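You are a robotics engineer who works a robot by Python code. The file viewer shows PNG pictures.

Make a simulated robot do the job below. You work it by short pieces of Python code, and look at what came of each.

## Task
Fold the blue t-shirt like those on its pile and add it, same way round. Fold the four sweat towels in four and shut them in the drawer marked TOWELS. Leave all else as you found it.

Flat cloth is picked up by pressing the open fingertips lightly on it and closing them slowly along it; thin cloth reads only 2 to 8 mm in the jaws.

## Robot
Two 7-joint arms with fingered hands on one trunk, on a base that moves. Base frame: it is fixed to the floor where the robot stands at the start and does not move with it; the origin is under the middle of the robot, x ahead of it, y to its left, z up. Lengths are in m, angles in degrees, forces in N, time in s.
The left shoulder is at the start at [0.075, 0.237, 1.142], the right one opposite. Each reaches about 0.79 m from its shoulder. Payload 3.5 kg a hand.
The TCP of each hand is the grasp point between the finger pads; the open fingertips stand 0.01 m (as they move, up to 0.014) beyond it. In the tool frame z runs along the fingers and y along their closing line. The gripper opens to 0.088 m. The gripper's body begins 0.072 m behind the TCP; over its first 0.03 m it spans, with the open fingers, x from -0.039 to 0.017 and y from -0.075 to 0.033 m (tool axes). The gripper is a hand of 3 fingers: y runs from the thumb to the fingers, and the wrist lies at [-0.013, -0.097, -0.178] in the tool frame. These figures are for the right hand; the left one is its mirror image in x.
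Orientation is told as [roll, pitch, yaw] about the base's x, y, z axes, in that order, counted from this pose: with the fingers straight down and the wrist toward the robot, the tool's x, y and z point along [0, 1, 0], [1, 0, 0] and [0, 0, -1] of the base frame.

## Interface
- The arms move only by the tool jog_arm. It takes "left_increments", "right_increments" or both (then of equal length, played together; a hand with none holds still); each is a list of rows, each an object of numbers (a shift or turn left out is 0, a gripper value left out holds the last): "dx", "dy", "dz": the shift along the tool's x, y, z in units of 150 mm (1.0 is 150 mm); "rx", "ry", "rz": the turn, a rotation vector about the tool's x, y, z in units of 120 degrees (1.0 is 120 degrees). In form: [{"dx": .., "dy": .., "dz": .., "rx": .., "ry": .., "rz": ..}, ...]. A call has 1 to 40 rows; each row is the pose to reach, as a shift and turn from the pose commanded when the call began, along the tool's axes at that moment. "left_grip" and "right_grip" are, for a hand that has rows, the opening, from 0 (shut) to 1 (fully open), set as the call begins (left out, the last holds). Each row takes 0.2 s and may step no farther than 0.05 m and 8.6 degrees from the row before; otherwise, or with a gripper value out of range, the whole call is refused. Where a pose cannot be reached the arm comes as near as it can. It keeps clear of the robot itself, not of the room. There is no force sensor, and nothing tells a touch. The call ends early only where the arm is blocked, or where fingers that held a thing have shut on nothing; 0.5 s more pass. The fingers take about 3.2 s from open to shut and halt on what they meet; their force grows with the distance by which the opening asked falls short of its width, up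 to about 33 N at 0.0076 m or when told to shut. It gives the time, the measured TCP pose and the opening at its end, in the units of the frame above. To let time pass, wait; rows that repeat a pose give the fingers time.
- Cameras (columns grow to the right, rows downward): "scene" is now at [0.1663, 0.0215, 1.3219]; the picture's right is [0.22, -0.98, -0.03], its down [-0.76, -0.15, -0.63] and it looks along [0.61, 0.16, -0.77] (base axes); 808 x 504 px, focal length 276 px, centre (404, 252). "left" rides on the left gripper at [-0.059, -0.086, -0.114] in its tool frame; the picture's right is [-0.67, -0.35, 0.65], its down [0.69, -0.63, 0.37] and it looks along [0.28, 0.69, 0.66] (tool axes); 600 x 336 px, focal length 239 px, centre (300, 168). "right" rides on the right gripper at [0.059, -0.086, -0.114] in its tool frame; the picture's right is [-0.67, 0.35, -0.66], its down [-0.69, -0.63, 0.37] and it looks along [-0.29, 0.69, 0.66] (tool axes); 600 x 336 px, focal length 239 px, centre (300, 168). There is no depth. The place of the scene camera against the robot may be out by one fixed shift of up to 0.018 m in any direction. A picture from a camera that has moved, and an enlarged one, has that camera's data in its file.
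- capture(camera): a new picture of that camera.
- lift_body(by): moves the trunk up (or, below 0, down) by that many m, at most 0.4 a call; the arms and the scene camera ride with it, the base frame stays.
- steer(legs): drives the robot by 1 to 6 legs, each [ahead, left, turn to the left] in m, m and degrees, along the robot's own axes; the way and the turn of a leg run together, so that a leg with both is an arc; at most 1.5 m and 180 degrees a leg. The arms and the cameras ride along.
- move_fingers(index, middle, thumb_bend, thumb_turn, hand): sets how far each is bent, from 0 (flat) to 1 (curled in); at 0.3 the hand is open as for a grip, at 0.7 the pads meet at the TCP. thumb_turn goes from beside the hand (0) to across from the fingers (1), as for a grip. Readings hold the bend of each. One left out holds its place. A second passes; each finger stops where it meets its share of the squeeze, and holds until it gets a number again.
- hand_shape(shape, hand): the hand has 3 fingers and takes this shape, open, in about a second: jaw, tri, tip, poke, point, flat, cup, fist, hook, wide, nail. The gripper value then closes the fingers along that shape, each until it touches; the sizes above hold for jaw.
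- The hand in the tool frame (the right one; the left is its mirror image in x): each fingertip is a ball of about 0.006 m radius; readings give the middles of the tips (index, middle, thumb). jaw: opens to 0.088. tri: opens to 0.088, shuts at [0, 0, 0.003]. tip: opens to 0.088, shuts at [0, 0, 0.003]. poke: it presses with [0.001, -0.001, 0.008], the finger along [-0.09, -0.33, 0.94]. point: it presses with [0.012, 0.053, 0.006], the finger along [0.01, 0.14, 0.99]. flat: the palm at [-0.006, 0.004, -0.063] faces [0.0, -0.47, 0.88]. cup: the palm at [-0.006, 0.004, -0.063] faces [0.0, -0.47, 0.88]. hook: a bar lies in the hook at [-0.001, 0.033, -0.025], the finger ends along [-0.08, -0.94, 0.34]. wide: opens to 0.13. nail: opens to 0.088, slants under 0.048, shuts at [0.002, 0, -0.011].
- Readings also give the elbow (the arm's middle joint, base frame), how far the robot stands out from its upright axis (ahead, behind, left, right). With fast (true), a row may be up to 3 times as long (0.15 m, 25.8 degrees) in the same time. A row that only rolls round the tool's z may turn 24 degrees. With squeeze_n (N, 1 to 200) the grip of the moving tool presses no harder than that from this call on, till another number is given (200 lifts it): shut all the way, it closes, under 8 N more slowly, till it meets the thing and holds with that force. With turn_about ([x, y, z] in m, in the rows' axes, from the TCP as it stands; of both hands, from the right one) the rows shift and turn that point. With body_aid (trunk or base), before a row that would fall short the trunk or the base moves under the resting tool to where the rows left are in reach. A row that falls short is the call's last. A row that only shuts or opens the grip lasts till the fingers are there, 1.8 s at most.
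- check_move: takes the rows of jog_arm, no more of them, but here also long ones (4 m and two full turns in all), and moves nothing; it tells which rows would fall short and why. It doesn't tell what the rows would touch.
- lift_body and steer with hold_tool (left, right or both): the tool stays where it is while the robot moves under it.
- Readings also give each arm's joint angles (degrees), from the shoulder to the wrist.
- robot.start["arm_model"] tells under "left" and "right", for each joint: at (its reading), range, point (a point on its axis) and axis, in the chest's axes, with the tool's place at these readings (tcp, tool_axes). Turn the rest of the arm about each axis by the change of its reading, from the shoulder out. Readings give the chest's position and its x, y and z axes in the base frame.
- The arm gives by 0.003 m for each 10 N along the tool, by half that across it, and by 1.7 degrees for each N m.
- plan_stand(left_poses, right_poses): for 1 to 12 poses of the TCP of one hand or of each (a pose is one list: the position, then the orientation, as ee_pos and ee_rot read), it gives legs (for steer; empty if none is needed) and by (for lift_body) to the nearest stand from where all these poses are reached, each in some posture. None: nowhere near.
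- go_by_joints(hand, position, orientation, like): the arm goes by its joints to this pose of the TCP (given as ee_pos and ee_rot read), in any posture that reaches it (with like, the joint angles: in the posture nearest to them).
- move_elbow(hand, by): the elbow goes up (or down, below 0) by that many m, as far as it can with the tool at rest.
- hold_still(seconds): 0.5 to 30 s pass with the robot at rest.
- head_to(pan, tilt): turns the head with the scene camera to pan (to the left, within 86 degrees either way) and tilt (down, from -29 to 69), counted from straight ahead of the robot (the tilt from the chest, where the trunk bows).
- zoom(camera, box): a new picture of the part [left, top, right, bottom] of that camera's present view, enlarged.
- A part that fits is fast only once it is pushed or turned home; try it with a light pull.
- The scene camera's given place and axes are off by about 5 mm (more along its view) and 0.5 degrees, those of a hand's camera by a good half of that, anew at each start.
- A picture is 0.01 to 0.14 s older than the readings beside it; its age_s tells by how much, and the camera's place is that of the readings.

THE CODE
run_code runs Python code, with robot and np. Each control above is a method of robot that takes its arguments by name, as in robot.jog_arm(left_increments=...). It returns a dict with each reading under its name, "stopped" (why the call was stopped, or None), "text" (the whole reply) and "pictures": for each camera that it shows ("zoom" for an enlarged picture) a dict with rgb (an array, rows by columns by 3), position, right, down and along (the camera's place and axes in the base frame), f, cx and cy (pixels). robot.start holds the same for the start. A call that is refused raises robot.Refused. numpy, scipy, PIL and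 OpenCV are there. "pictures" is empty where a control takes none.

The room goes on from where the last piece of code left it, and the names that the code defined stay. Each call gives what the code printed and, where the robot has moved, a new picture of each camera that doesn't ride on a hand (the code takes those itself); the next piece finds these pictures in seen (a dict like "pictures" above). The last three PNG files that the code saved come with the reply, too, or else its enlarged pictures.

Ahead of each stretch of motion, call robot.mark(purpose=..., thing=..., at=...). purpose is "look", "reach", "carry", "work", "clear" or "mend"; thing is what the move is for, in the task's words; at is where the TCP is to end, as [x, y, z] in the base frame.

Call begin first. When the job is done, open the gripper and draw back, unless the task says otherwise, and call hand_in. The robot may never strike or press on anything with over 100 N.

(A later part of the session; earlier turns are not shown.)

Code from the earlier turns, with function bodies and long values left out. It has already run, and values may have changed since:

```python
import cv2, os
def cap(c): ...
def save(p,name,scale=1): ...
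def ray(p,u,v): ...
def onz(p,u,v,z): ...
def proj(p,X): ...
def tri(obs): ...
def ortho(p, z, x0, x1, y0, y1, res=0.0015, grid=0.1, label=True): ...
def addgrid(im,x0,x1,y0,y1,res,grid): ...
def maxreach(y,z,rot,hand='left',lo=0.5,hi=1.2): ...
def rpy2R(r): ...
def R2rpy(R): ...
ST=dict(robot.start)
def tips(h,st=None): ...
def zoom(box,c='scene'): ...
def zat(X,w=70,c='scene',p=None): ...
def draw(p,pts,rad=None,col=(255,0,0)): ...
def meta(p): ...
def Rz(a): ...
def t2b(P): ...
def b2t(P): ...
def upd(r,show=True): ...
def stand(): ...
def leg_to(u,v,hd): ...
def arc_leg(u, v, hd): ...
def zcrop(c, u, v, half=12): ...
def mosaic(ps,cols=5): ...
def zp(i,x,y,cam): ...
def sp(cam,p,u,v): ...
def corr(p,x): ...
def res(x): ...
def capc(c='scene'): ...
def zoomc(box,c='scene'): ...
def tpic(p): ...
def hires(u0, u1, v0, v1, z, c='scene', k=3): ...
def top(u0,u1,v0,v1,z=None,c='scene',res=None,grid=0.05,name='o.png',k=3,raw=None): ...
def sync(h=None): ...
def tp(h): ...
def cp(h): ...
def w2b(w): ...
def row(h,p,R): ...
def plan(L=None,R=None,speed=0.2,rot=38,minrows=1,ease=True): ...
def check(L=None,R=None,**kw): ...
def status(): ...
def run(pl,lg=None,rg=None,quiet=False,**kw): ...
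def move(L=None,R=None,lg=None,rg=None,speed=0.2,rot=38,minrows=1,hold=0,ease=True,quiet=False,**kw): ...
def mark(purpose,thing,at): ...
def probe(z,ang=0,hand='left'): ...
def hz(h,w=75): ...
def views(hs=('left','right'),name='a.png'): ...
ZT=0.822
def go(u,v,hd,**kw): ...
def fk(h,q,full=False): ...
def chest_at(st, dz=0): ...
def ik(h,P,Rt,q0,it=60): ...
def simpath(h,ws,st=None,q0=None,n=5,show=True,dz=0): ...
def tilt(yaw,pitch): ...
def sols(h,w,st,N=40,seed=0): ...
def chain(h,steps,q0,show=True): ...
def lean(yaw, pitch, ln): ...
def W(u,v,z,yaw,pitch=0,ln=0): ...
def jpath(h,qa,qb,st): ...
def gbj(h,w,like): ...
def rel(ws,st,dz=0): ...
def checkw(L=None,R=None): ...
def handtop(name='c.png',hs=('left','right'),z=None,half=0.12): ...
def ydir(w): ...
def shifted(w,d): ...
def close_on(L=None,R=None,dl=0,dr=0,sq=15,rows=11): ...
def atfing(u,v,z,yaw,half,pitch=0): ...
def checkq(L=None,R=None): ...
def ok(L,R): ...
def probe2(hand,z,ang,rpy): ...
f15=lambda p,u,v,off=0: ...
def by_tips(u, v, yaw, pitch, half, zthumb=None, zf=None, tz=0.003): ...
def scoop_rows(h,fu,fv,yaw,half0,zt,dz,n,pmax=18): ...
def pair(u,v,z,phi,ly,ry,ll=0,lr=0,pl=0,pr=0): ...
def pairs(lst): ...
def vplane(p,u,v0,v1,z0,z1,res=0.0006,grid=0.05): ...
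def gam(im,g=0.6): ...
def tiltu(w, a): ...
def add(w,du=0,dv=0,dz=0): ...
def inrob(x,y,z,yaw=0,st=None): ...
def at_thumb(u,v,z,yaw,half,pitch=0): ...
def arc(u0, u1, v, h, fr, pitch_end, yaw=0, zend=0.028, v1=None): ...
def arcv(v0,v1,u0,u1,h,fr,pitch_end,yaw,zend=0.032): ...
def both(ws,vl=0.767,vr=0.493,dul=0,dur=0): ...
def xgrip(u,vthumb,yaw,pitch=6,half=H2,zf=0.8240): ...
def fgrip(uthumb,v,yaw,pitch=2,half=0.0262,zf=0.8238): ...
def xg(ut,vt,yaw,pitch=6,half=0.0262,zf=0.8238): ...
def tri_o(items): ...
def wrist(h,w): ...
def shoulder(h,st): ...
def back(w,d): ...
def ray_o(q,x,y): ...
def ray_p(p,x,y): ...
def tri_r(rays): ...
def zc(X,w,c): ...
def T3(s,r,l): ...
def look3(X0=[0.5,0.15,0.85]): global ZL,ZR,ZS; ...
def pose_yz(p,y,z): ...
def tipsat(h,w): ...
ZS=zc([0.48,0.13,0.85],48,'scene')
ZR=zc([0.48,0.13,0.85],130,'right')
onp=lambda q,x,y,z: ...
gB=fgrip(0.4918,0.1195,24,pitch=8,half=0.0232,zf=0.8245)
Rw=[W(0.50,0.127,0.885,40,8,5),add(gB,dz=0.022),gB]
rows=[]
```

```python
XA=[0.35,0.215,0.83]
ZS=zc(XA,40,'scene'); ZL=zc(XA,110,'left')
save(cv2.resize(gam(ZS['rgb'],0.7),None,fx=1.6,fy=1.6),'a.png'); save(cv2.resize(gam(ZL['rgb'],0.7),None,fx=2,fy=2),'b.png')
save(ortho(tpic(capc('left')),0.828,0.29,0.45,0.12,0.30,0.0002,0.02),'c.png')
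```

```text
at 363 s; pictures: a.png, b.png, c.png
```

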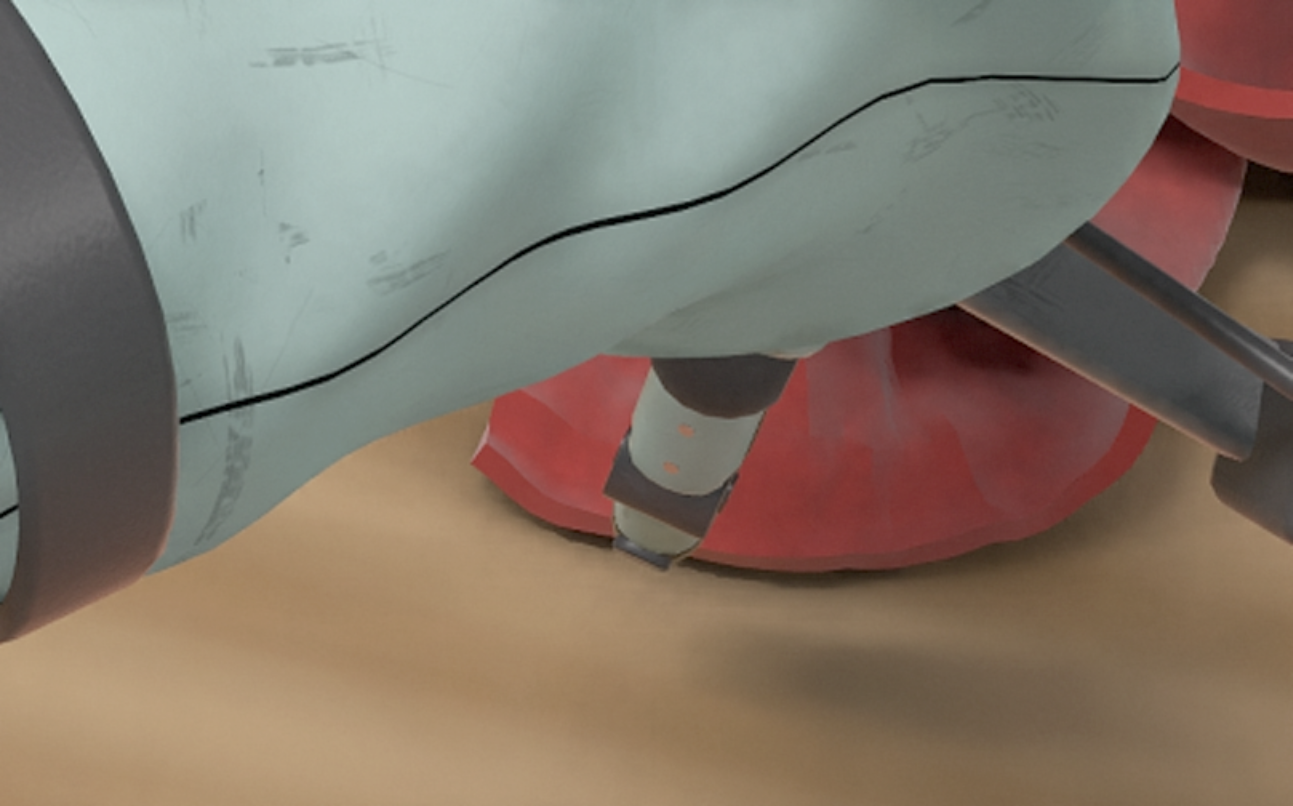

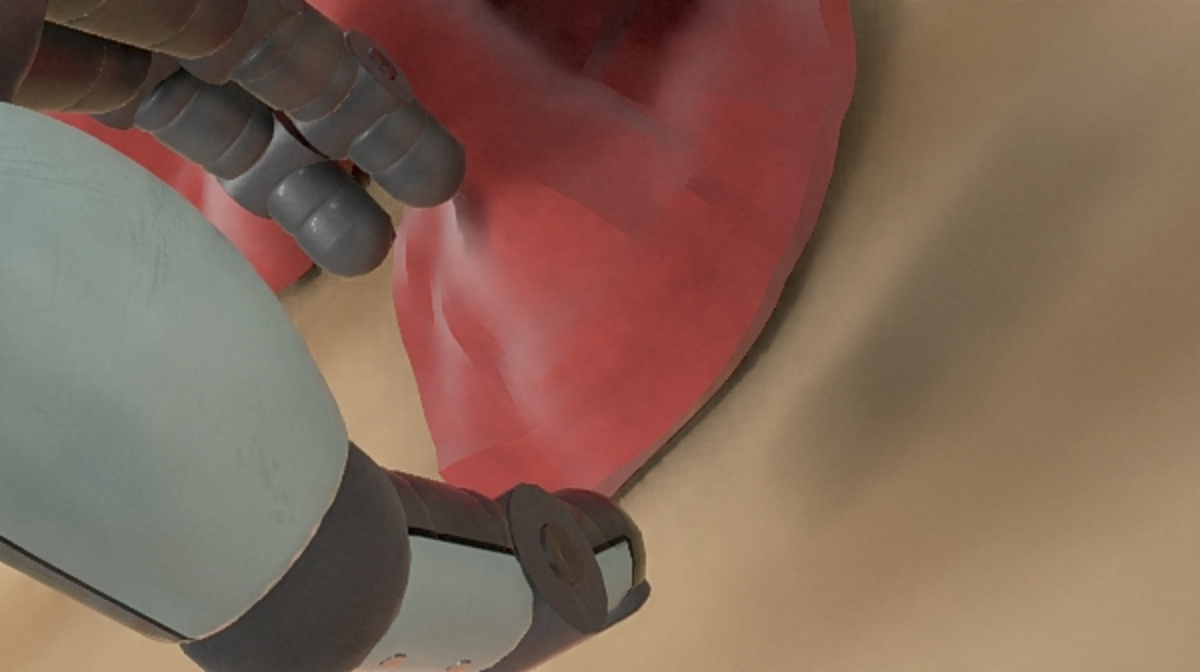

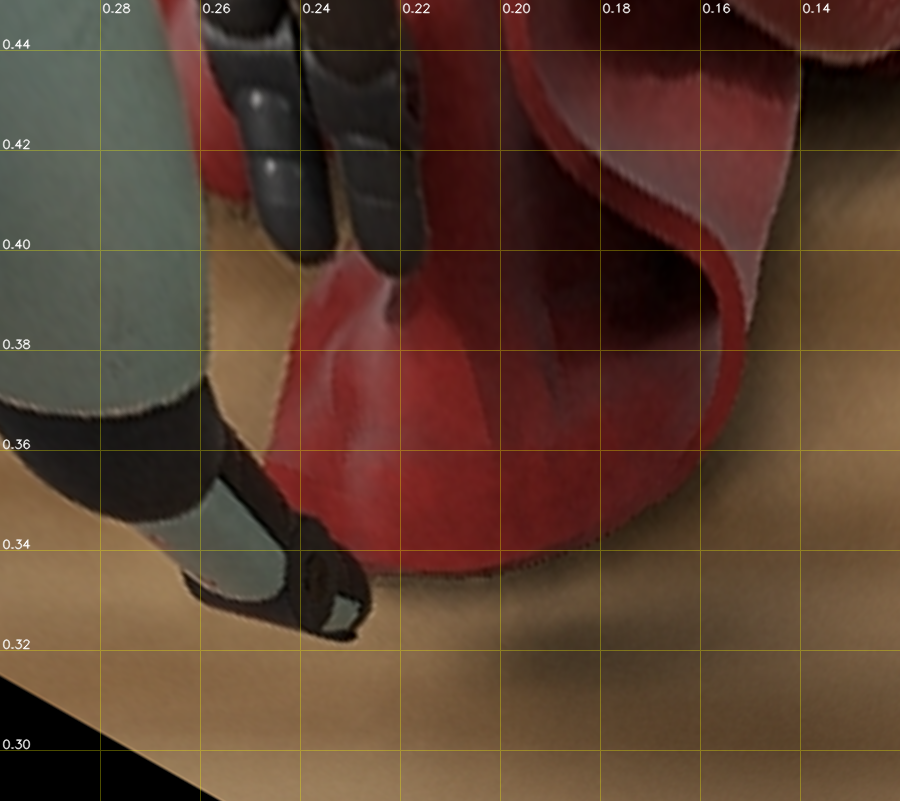

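```python
fl=(0.3635,0.2155)
gA=by_tips(*fl,-52,-3,0.027,zthumb=0.8238)
Lw=[W(0.345,0.232,0.858,-35,-3),add(gA,dz=0.015),gA]
mark('reach','red towel',gA)
if check(Lw,None,speed=0.05): move(Lw,None,speed=0.05)
print(b2t(tips('left')).round(4))
XA=[0.345,0.23,0.83]
ZS=zc(XA,40,'scene'); ZL=zc(XA,90,'left')
save(cv2.resize(gam(ZS['rgb'],0.7),None,fx=1.6,fy=1.6),'a.png'); save(cv2.resize(gam(ZL['rgb'],0.7),None,fx=2,fy=2),'b.png')
```

```text
9 rows: every row is in reach
left at [  0.3481   0.237    0.8306   0.      -3.1    -51.8   ] err mm [1.3 0.1 2.4] w 0.0431 elbow [0.025 0.43  1.055] [83.6, -4.6, -55.1, 28.4, 96.6, -55.9, -20.6]
right at [ 0.4984  0.1216  0.8375 -0.1     7.9    24.1   ] err mm [-0.2  1.   0.1] w 0.0 elbow [ 0.192 -0.051  1.109] [78.3, 53.5, -80.4, 52.7, 101.7, -52.4, 28.3]
t 365.5 stand [-0.2538  0.2105 20.3   ] chest [-0.2351  0.2153  1.1392] [-0.216, 0.238]
[[0.3603 0.2127 0.8289]
 [0.3719 0.2215 0.8298]
 [0.3312 0.2585 0.8275]]
at 365 s; pictures: scene, a.png, b.png
```

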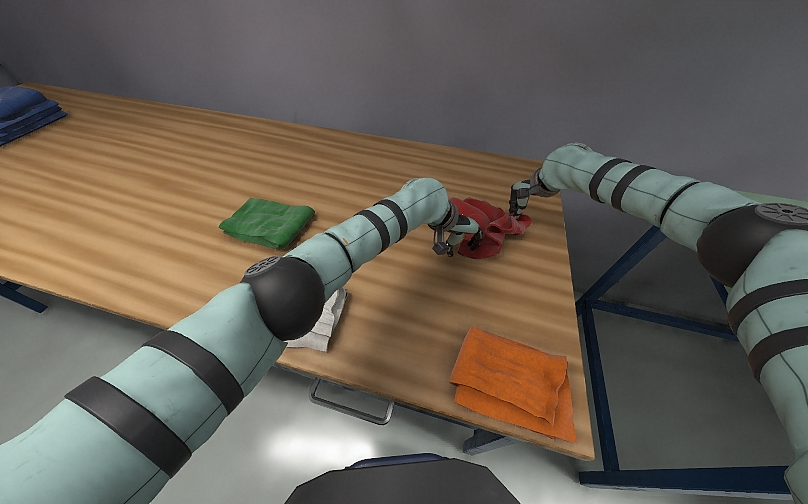

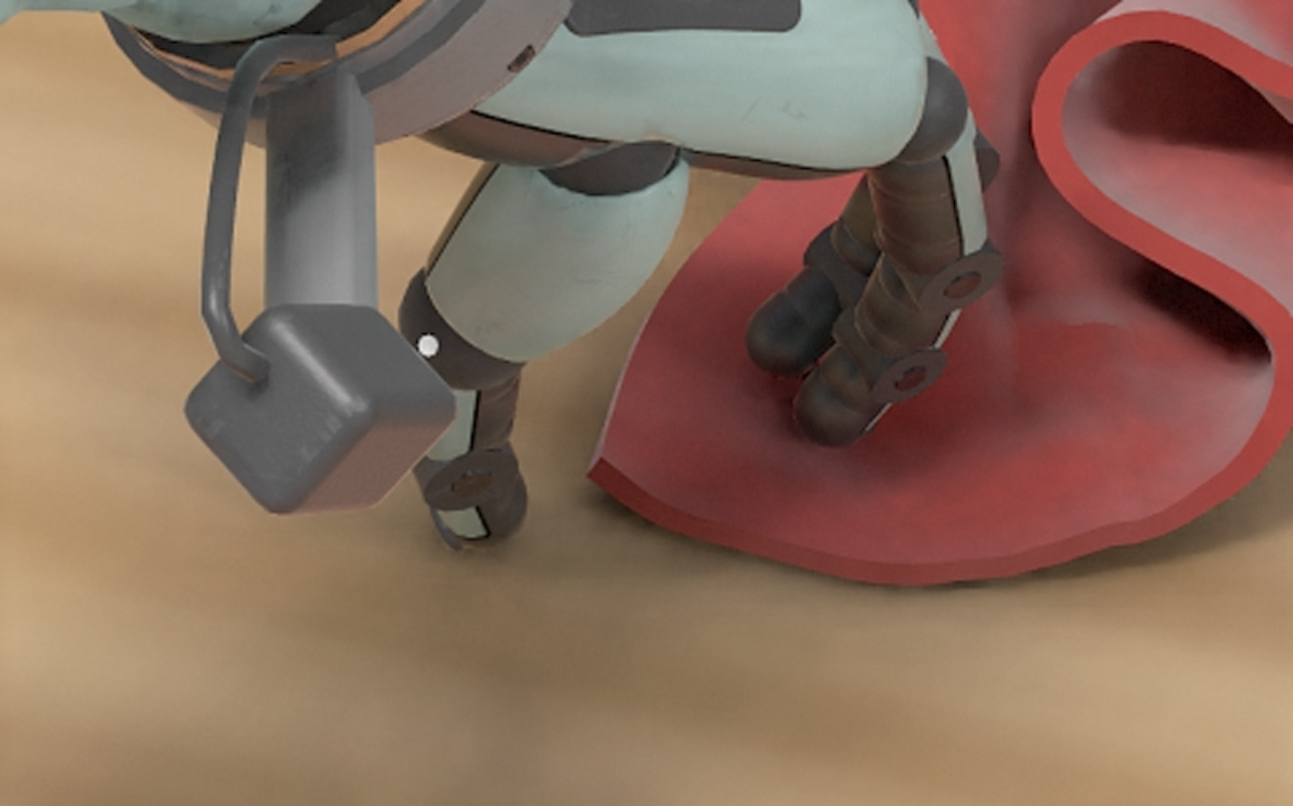

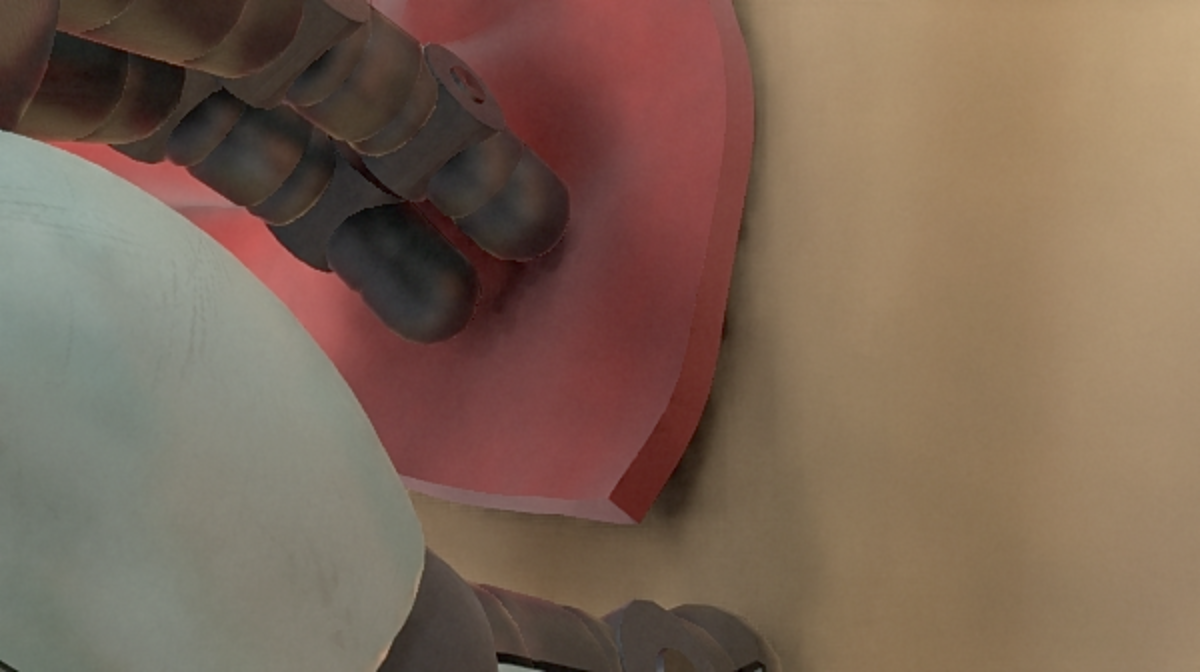

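```python
print(tri_r([ray_p(ZS,595/1.6,468/1.6),ray_p(ZL,625/2,510/2)]))
close_on(gA,None,dl=0.018,rows=8)
print(b2t(tips('left')).round(4),ST['left_bend'])
views(name='a.png')
```

```text
(array([0.3391, 0.2445, 0.8301]), [0.0003, 0.0003])
time_s: 367.0
left_ee_pos: [1.0851, -0.2371, 0.8305]
left_ee_rot: [-0.1, -3.1, -45.7]
left_grip_width: 0.0208
left_shape: jaw
left_bend: [0.64, 0.66, 0.57, 1.0]
left_fingertips: [[-0.0047, 0.0125, 0.0026], [0.0096, 0.0112, 0.0031], [-0.0002, -0.0197, 0.0026]]
left_joint angles: [87.6, -10.6, -51.3, 15.1, 100.1, -55.3, -29.4]
left_elbow: [0.74, -0.107, 1.071]
left hand out of reach, approached as far as the arm can: row 5 (row 5: the arm is stretched; short by 0.004 m and 0.0 degrees)
right_ee_pos: [1.2413, -0.329, 0.8372]
right_ee_rot: [-0.1, 7.9, 30.3]
right_grip_width: 0.0
right_shape: jaw
right_bend: [0.7, 0.71, 0.7, 1.0]
right_fingertips: [[0.0064, 0.0024, 0.0042], [-0.0114, 0.0011, 0.0035], [-0.0001, -0.0064, 0.0033]]
right_joint angles: [78.3, 53.5, -80.3, 52.5, 101.8, -52.4, 28.2]
right_elbow: [0.955, -0.534, 1.108]
left joints allow a turn about the tool's z of: [0.0, 0.0]
trunk travel left (down, up): [-0.216, 0.238]
robot x, y, heading: [0.4839, -0.3217, 26.4]
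stands out: [0.72, 0.25, 0.32, 0.46]
chest position: [0.5019, -0.3151, 1.1391]
chest axes: [[0.8863, 0.4372, -0.153], [-0.4422, 0.8969, 0.0014], [0.1379, 0.0664, 0.9882]]
head pan, tilt: [-5.0, 42.0]
left at [  0.353    0.2297   0.8305  -0.1     -3.1    -51.9   ] err mm [0. 0. 0.] w 0.0208 elbow [0.024 0.396 1.071] [87.6, -10.6, -51.3, 15.1, 100.1, -55.3, -29.4]
right at [ 0.4984  0.1215  0.8372 -0.1     7.9    24.1   ] err mm [0. 0. 0.] w 0.0 elbow [ 0.192 -0.051  1.108] [78.3, 53.5, -80.3, 52.5, 101.8, -52.4, 28.2]
t 367.0 stand [-0.2538  0.2105 20.2   ] chest [-0.2352  0.2151  1.1391] [-0.216, 0.238]
[[0.3571 0.2169 0.8286]
 [0.3676 0.2267 0.828 ]
 [0.3408 0.2449 0.8268]] [0.64, 0.66, 0.57, 1.0]
at 368 s; pictures: scene, a.png
```

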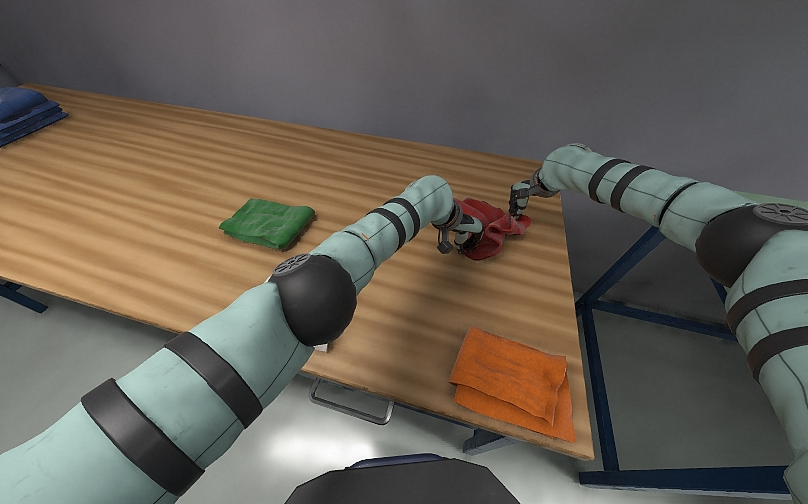

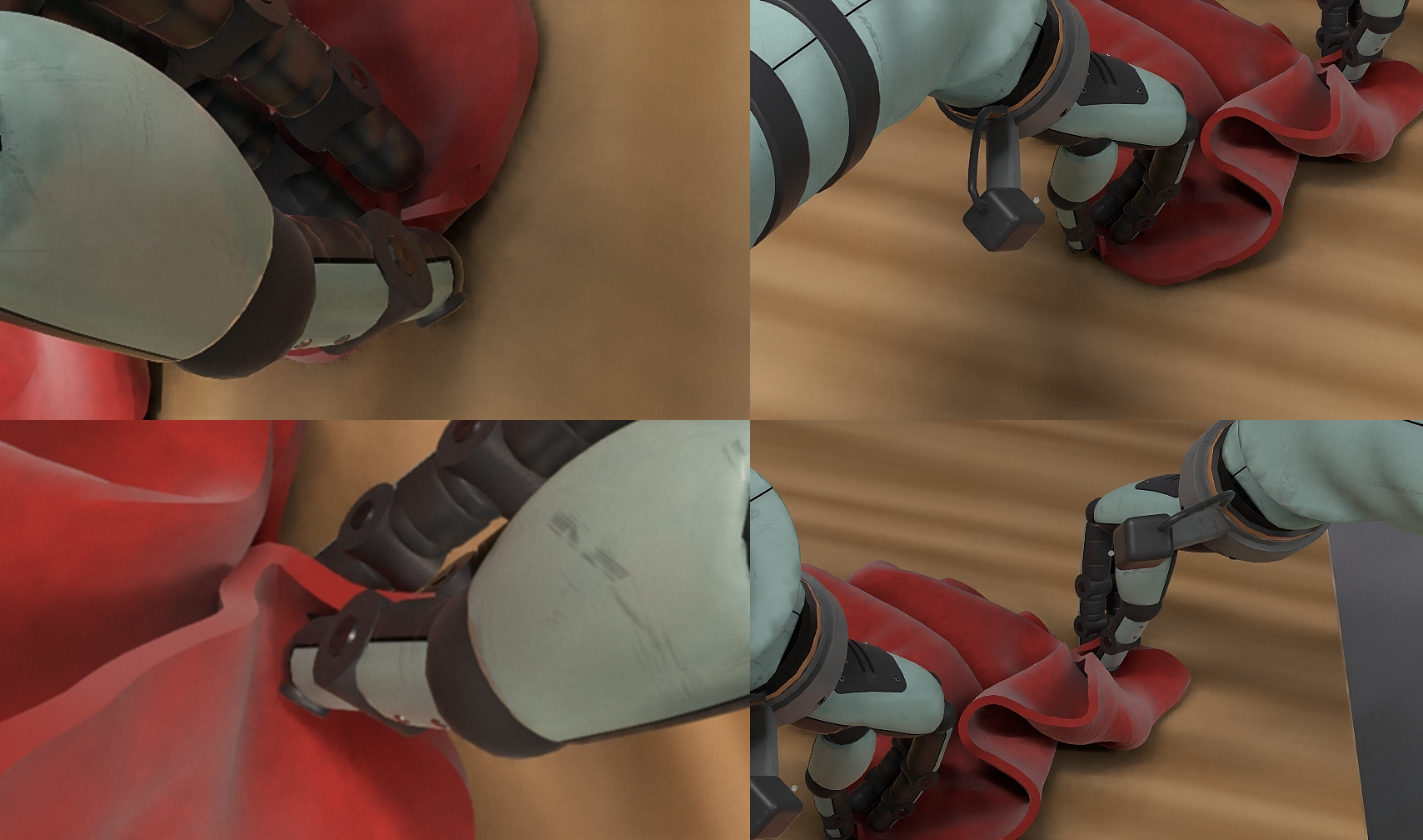

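```python
XA=[0.348,0.235,0.83]
ZS=zc(XA,26,'scene'); ZL=zc(XA,55,'left')
save(cv2.resize(gam(ZS['rgb'],0.6),None,fx=1.6,fy=1.6),'a.png'); save(cv2.resize(gam(ZL['rgb'],0.6),None,fx=2,fy=2),'b.png')
```

```text
at 368 s; pictures: a.png, b.png
```

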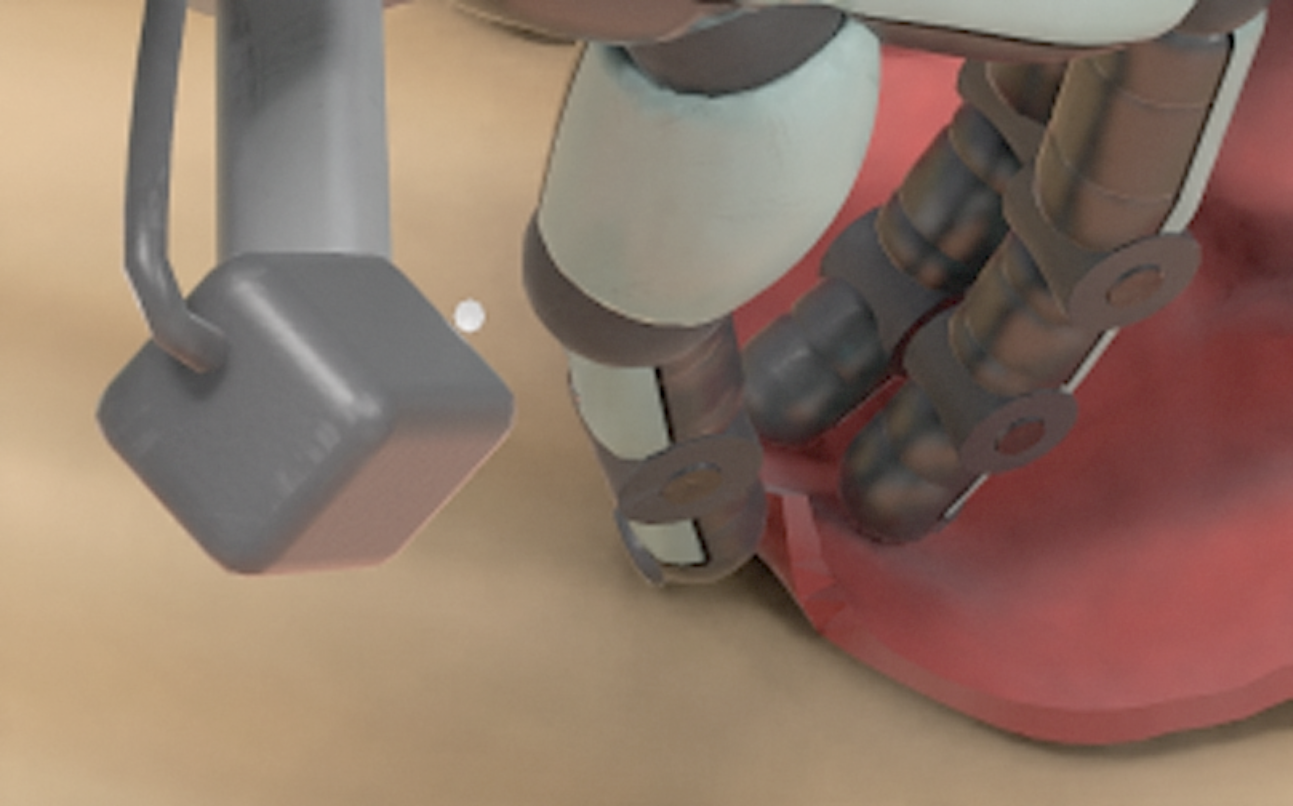

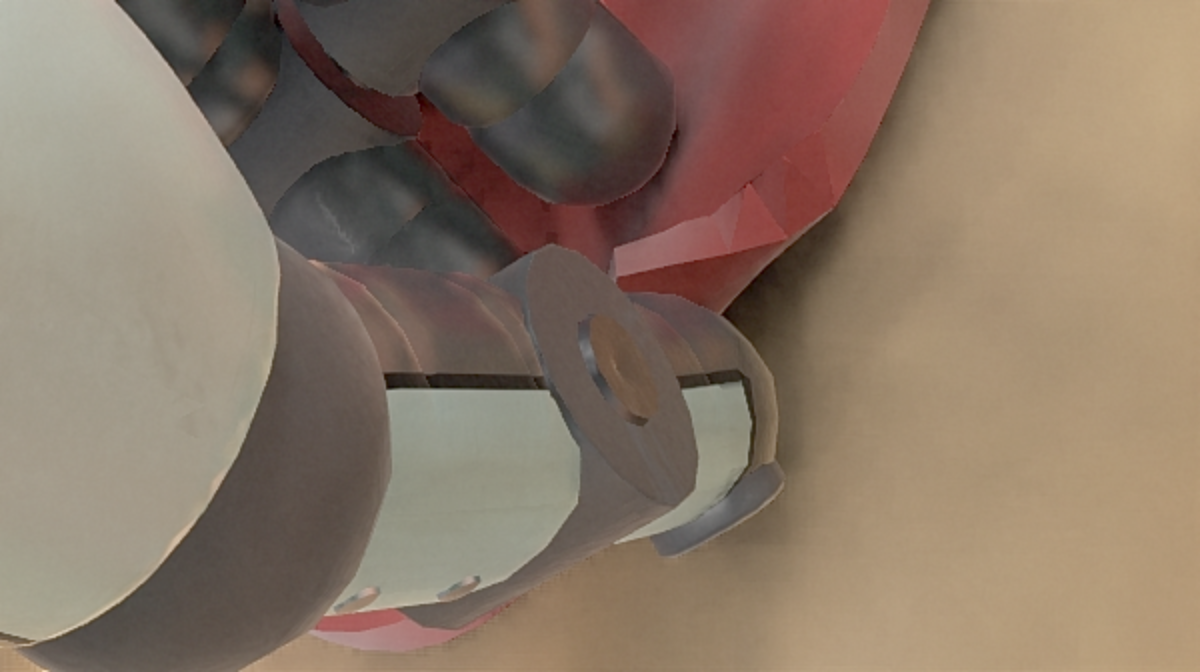

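```python
w=list(cp('left'))
move([add(shifted(w,-0.002),dz=-0.0015)],None,lg=0,minrows=5,ease=False,squeeze_n=15)
print(b2t(tips('left')).round(4),ST['left_bend'])
ZS=zc(XA,26,'scene'); ZL=zc(XA,55,'left')
save(cv2.resize(gam(ZS['rgb'],0.6),None,fx=1.6,fy=1.6),'a.png'); save(cv2.resize(gam(ZL['rgb'],0.6),None,fx=2,fy=2),'b.png')
```

```text
left at [  0.3526   0.2321   0.8313  -0.      -3.4    -51.8   ] err mm [0.8 0.8 2.3] w 0.0 elbow [0.025 0.408 1.066] [86.4, -8.3, -54.6, 19.8, 100.8, -54.8, -26.5]
right at [ 0.4982  0.1219  0.8378 -0.2     7.9    24.1   ] err mm [-0.3  0.4  0.6] w 0.0 elbow [ 0.192 -0.051  1.108] [78.3, 53.5, -80.3, 52.6, 101.8, -52.5, 28.2]
t 369.3 stand [-0.2538  0.2105 20.3   ] chest [-0.2357  0.2155  1.139 ] [-0.216, 0.238]
[[0.3515 0.2235 0.8272]
 [0.3585 0.2391 0.8301]
 [0.351  0.2339 0.8277]] [0.69, 0.73, 0.7, 1.0]
at 369 s; pictures: scene, a.png, b.png
```

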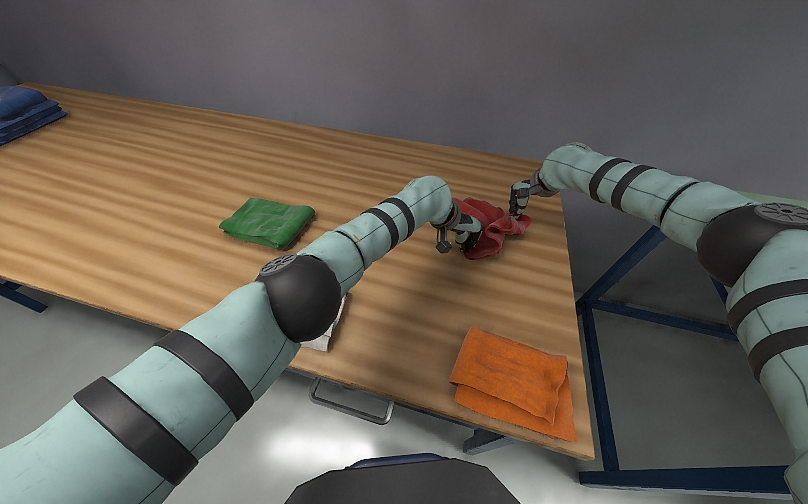

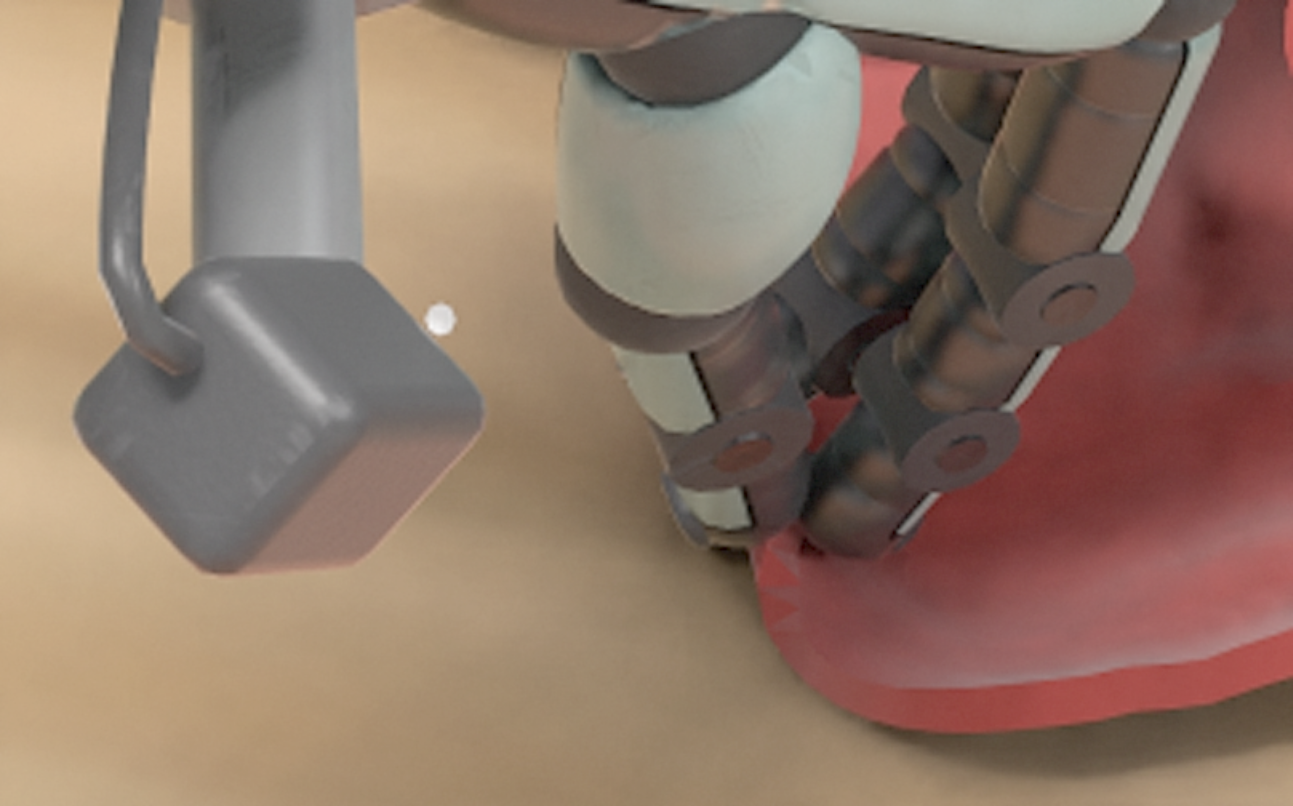

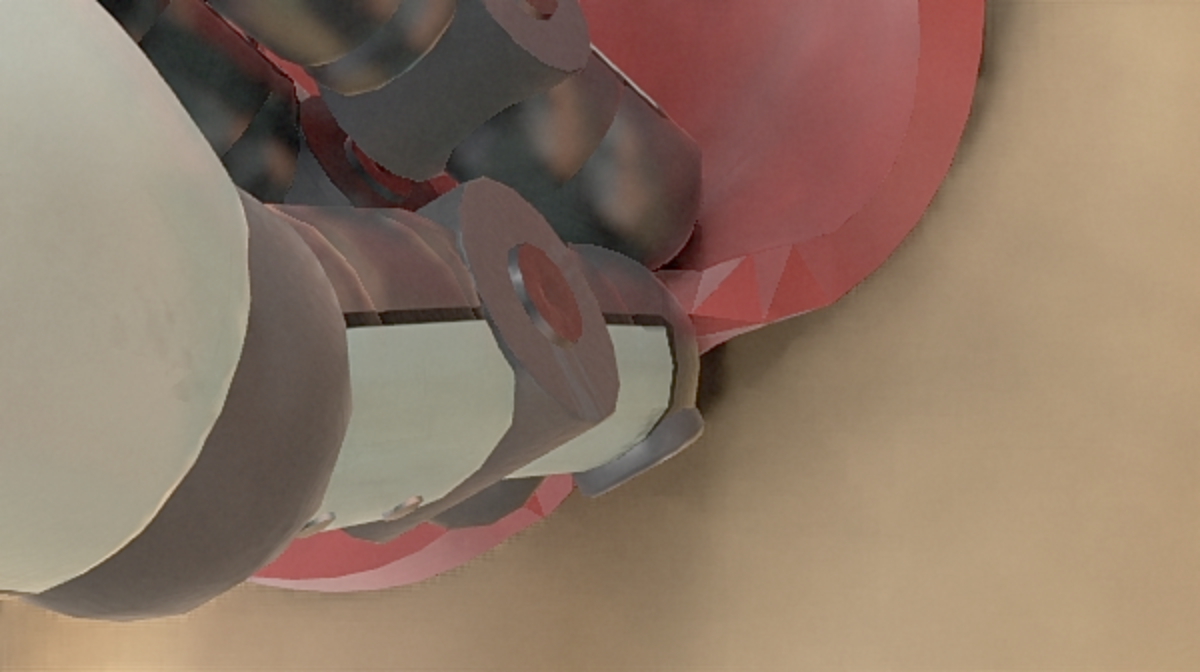

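```python
w=list(cp('left'))
move([W(0.345,0.24,0.862,-40,-3)],None,speed=0.06)
print(ST['left_fingertips'],ST['left_bend'])
XA=[0.35,0.23,0.84]
ZS=zc(XA,40,'scene'); ZL=zc(XA,100,'left')
save(cv2.resize(gam(ZS['rgb'],0.6),None,fx=1.6,fy=1.6),'a.png'); save(cv2.resize(gam(ZL['rgb'],0.6),None,fx=2,fy=2),'b.png')
```

```text
left at [  0.343    0.2418   0.8588  -0.1     -2.6    -40.2   ] err mm [-2.   1.8 -3.2] w 0.0 elbow [0.031 0.479 1.073] [86.6, 5.8, -70.4, 49.4, 89.4, -51.4, 12.7]
right at [ 0.4989  0.1216  0.8374 -0.1     7.9    24.1   ] err mm [0.5 0.1 0.2] w 0.0 elbow [ 0.192 -0.052  1.109] [78.4, 53.8, -80.4, 53.0, 101.6, -52.5, 28.5]
t 370.9 stand [-0.2538  0.2105 20.2   ] chest [-0.2339  0.2155  1.1388] [-0.216, 0.238]
[[-0.0062, 0.0058, 0.0045], [0.009, -0.002, 0.0011], [-0.0003, -0.0007, 0.0019]] [0.69, 0.73, 0.7, 1.0]
at 371 s; pictures: scene, a.png, b.png
```

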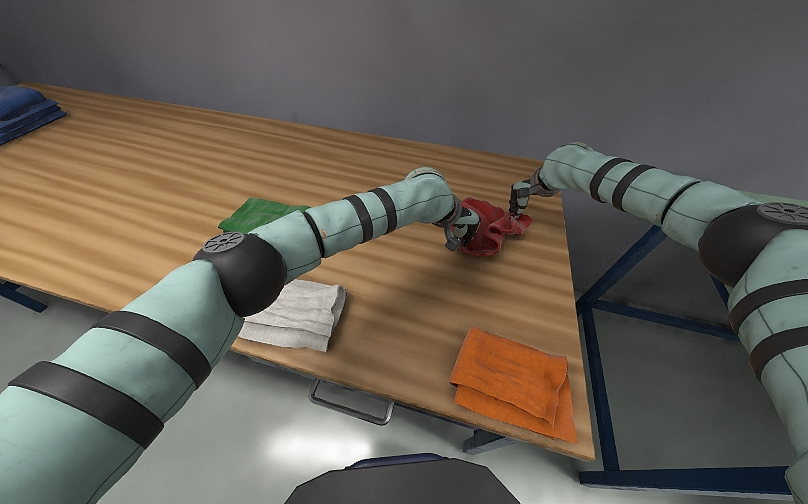

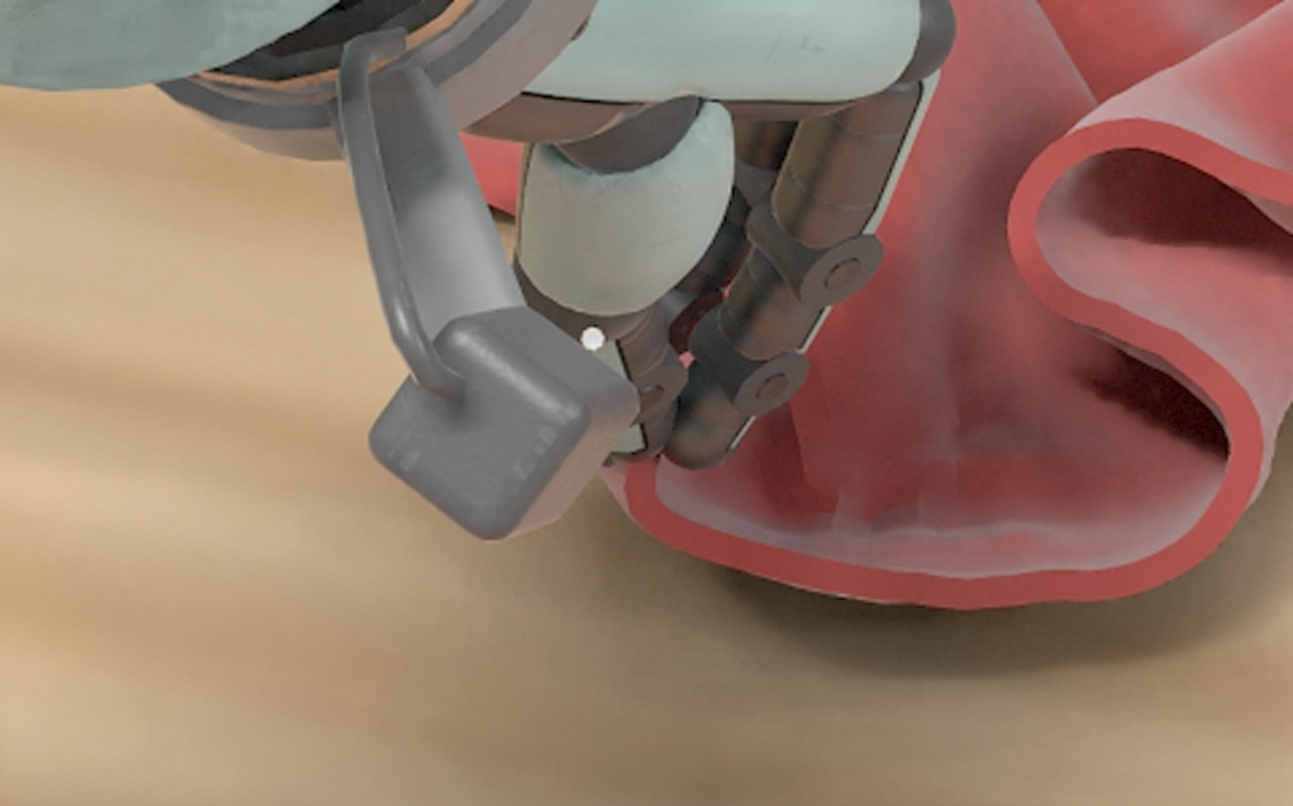

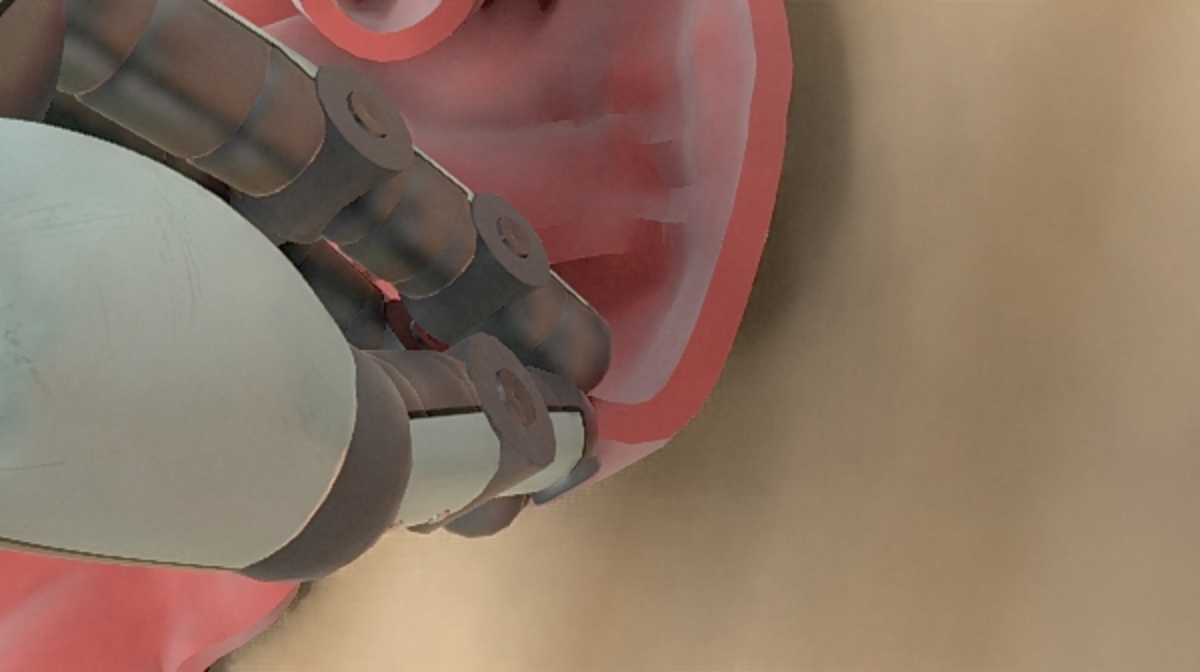

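```python
sync()
Lw=[W(0.335,0.27,0.92,-25,-4),W(0.315,0.345,1.02,-2,-8),W(0.275,0.425,1.125,15,-12)]
Rw=[W(0.47,0.115,0.90,22,2),W(0.41,0.11,1.01,20,-6),W(0.355,0.13,1.125,15,-12)]
print([round(np.linalg.norm(np.subtract(a[:3],b[:3])),3) for a,b in zip(Lw,Rw)])
if check(Lw,Rw,speed=0.12):
    mark('work','red towel',Rw[-1])
    move(Lw,Rw,speed=0.12)
XA=[0.32,0.28,0.99]
save(gam(zc(XA,150,'scene')['rgb'],0.7),'a.png',1.6)
save(np.hstack([gam(cap('left')['rgb'],0.7),gam(cap('right')['rgb'],0.7)]),'b.png',1.2)
```

```text
[np.float64(0.207), np.float64(0.254), np.float64(0.306)]
16 rows: every row is in reach
left at [  0.2725   0.4248   1.1239  -0.2    -12.      15.1   ] err mm [-2.5 -0.2 -1.1] w 0.0 elbow [-0.034  0.632  1.251] [109.9, 46.7, -72.4, 100.6, 90.3, -96.2, 105.5]
right at [  0.3554   0.1306   1.1252   0.1    -11.9     14.9   ] err mm [0.4 0.6 0.2] w 0.0 elbow [ 0.11  -0.176  1.253] [103.8, 89.1, -75.5, 116.6, 92.0, -80.1, 86.3]
t 374.6 stand [-0.2538  0.2105 20.2   ] chest [-0.235   0.2157  1.1395] [-0.216, 0.238]
at 376 s; pictures: scene, a.png, b.png
```

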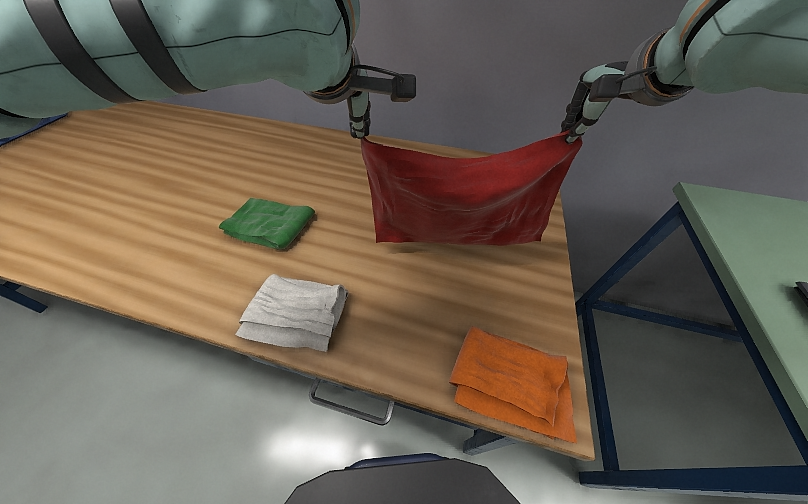

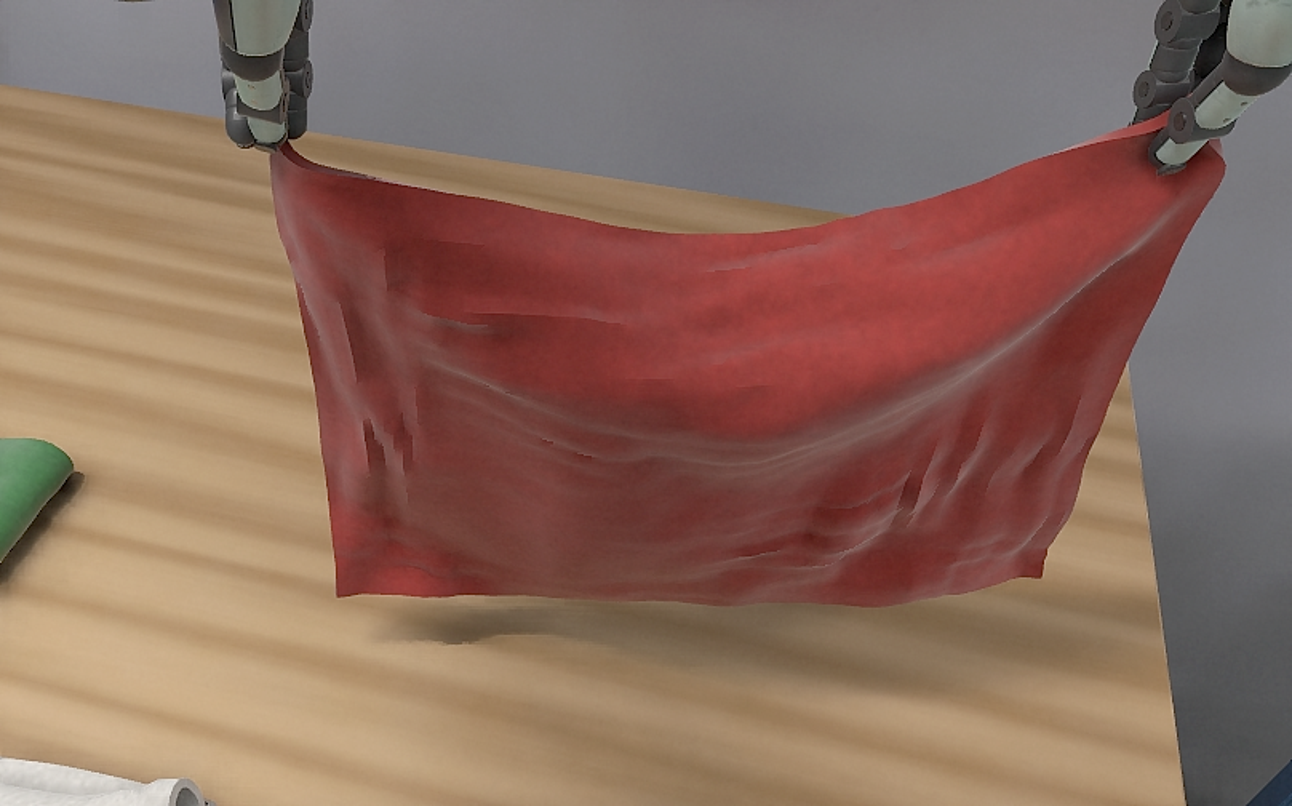

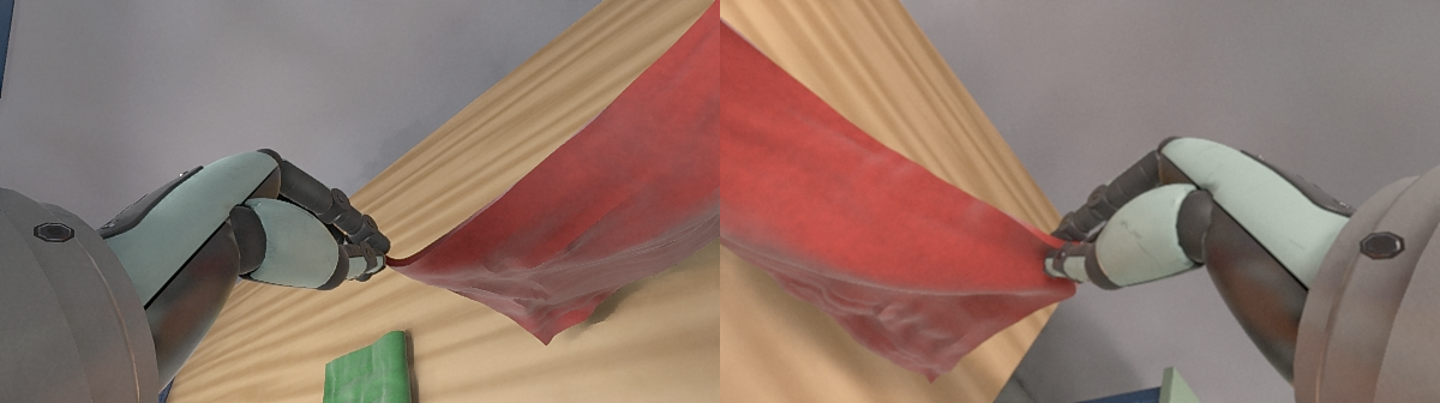

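```python
YR=12; dR=np.array([np.cos(np.radians(YR)),np.sin(np.radians(YR))]); lR=np.array([-dR[1],dR[0]]); TR=np.array([0.335,0.250])
def redp(ws,sep=0.334,dzl=0.008,dsl=0,dl=0):
    L=[];R=[]
    for s,h,p in ws:
        c=TR+s*dR+dl*lR
        L.append(W(*(c+sep/2*lR+dsl*dR),ZT+h+dzl,YR,p)); R.append(W(*(c-sep/2*lR),ZT+h,YR,p))
    return L,R
Lw,Rw=redp([(0.025,0.285,-8),(-0.02,0.235,-5),(-0.10,0.17,0),(-0.175,0.12,6)])
print(np.round(Lw,3),np.round(Rw,3))
ok=check(Lw,Rw,speed=0.1)
L2,R2=redp([(-0.12,0.11,14),(-0.06,0.075,20),(-0.02,0.026,24)])
print(checkq(Lw+L2,Rw+R2))
```

```text
[[ 0.325  0.419  1.115  0.    -8.    12.   ]
 [ 0.281  0.409  1.065  0.    -5.    12.   ]
 [ 0.202  0.393  1.     0.     0.    12.   ]
 [ 0.129  0.377  0.95   0.     6.    12.   ]] [[ 0.394  0.092  1.107  0.    -8.    12.   ]
 [ 0.35   0.082  1.057  0.    -5.    12.   ]
 [ 0.272  0.066  0.992  0.     0.    12.   ]
 [ 0.199  0.05   0.942  0.     6.    12.   ]]
18 rows: every row is in reach
every row is in reach
at 376 s; pictures: scene
```

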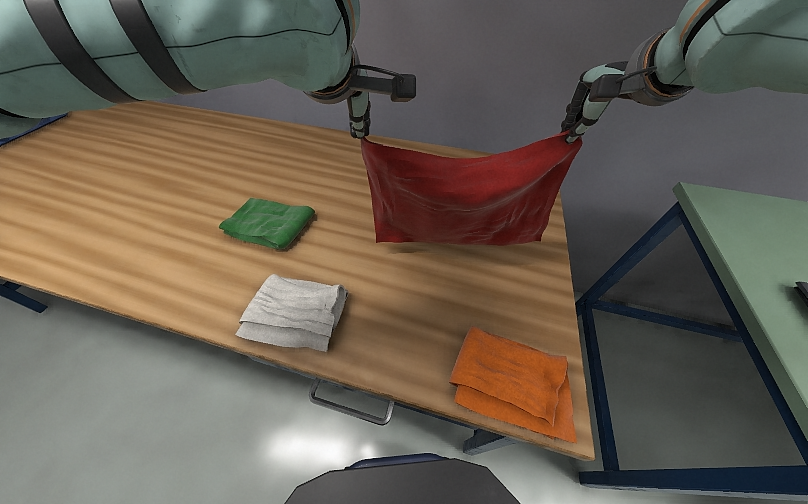

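```python
move(Lw,Rw,speed=0.1)
top(0.0,0.48,-0.04,0.52,name='a.png',z=ZT+0.004,raw='b.png')
save(np.hstack([gam(cap('left')['rgb'],0.7),gam(cap('right')['rgb'],0.7)]),'c.png',1.2)
```

```text
left at [ 0.128   0.3768  0.9485  0.1     5.7    12.1   ] err mm [-1.1 -0.2 -1.5] w 0.0 elbow [-0.028  0.644  1.197] [100.5, 45.5, -84.2, 126.3, 90.2, -97.3, 128.7]
right at [ 0.1982  0.0515  0.9427 -0.1     6.4    11.9   ] err mm [-0.4  1.2  0.7] w 0.0 elbow [ 0.044 -0.253  1.124] [18.7, 88.0, -8.8, 144.0, 89.8, -96.7, 99.2]
t 380.7 stand [-0.2538  0.2105 20.2   ] chest [-0.2354  0.2156  1.1387] [-0.216, 0.238]
at 381 s; pictures: scene, a.png, b.png, c.png
```

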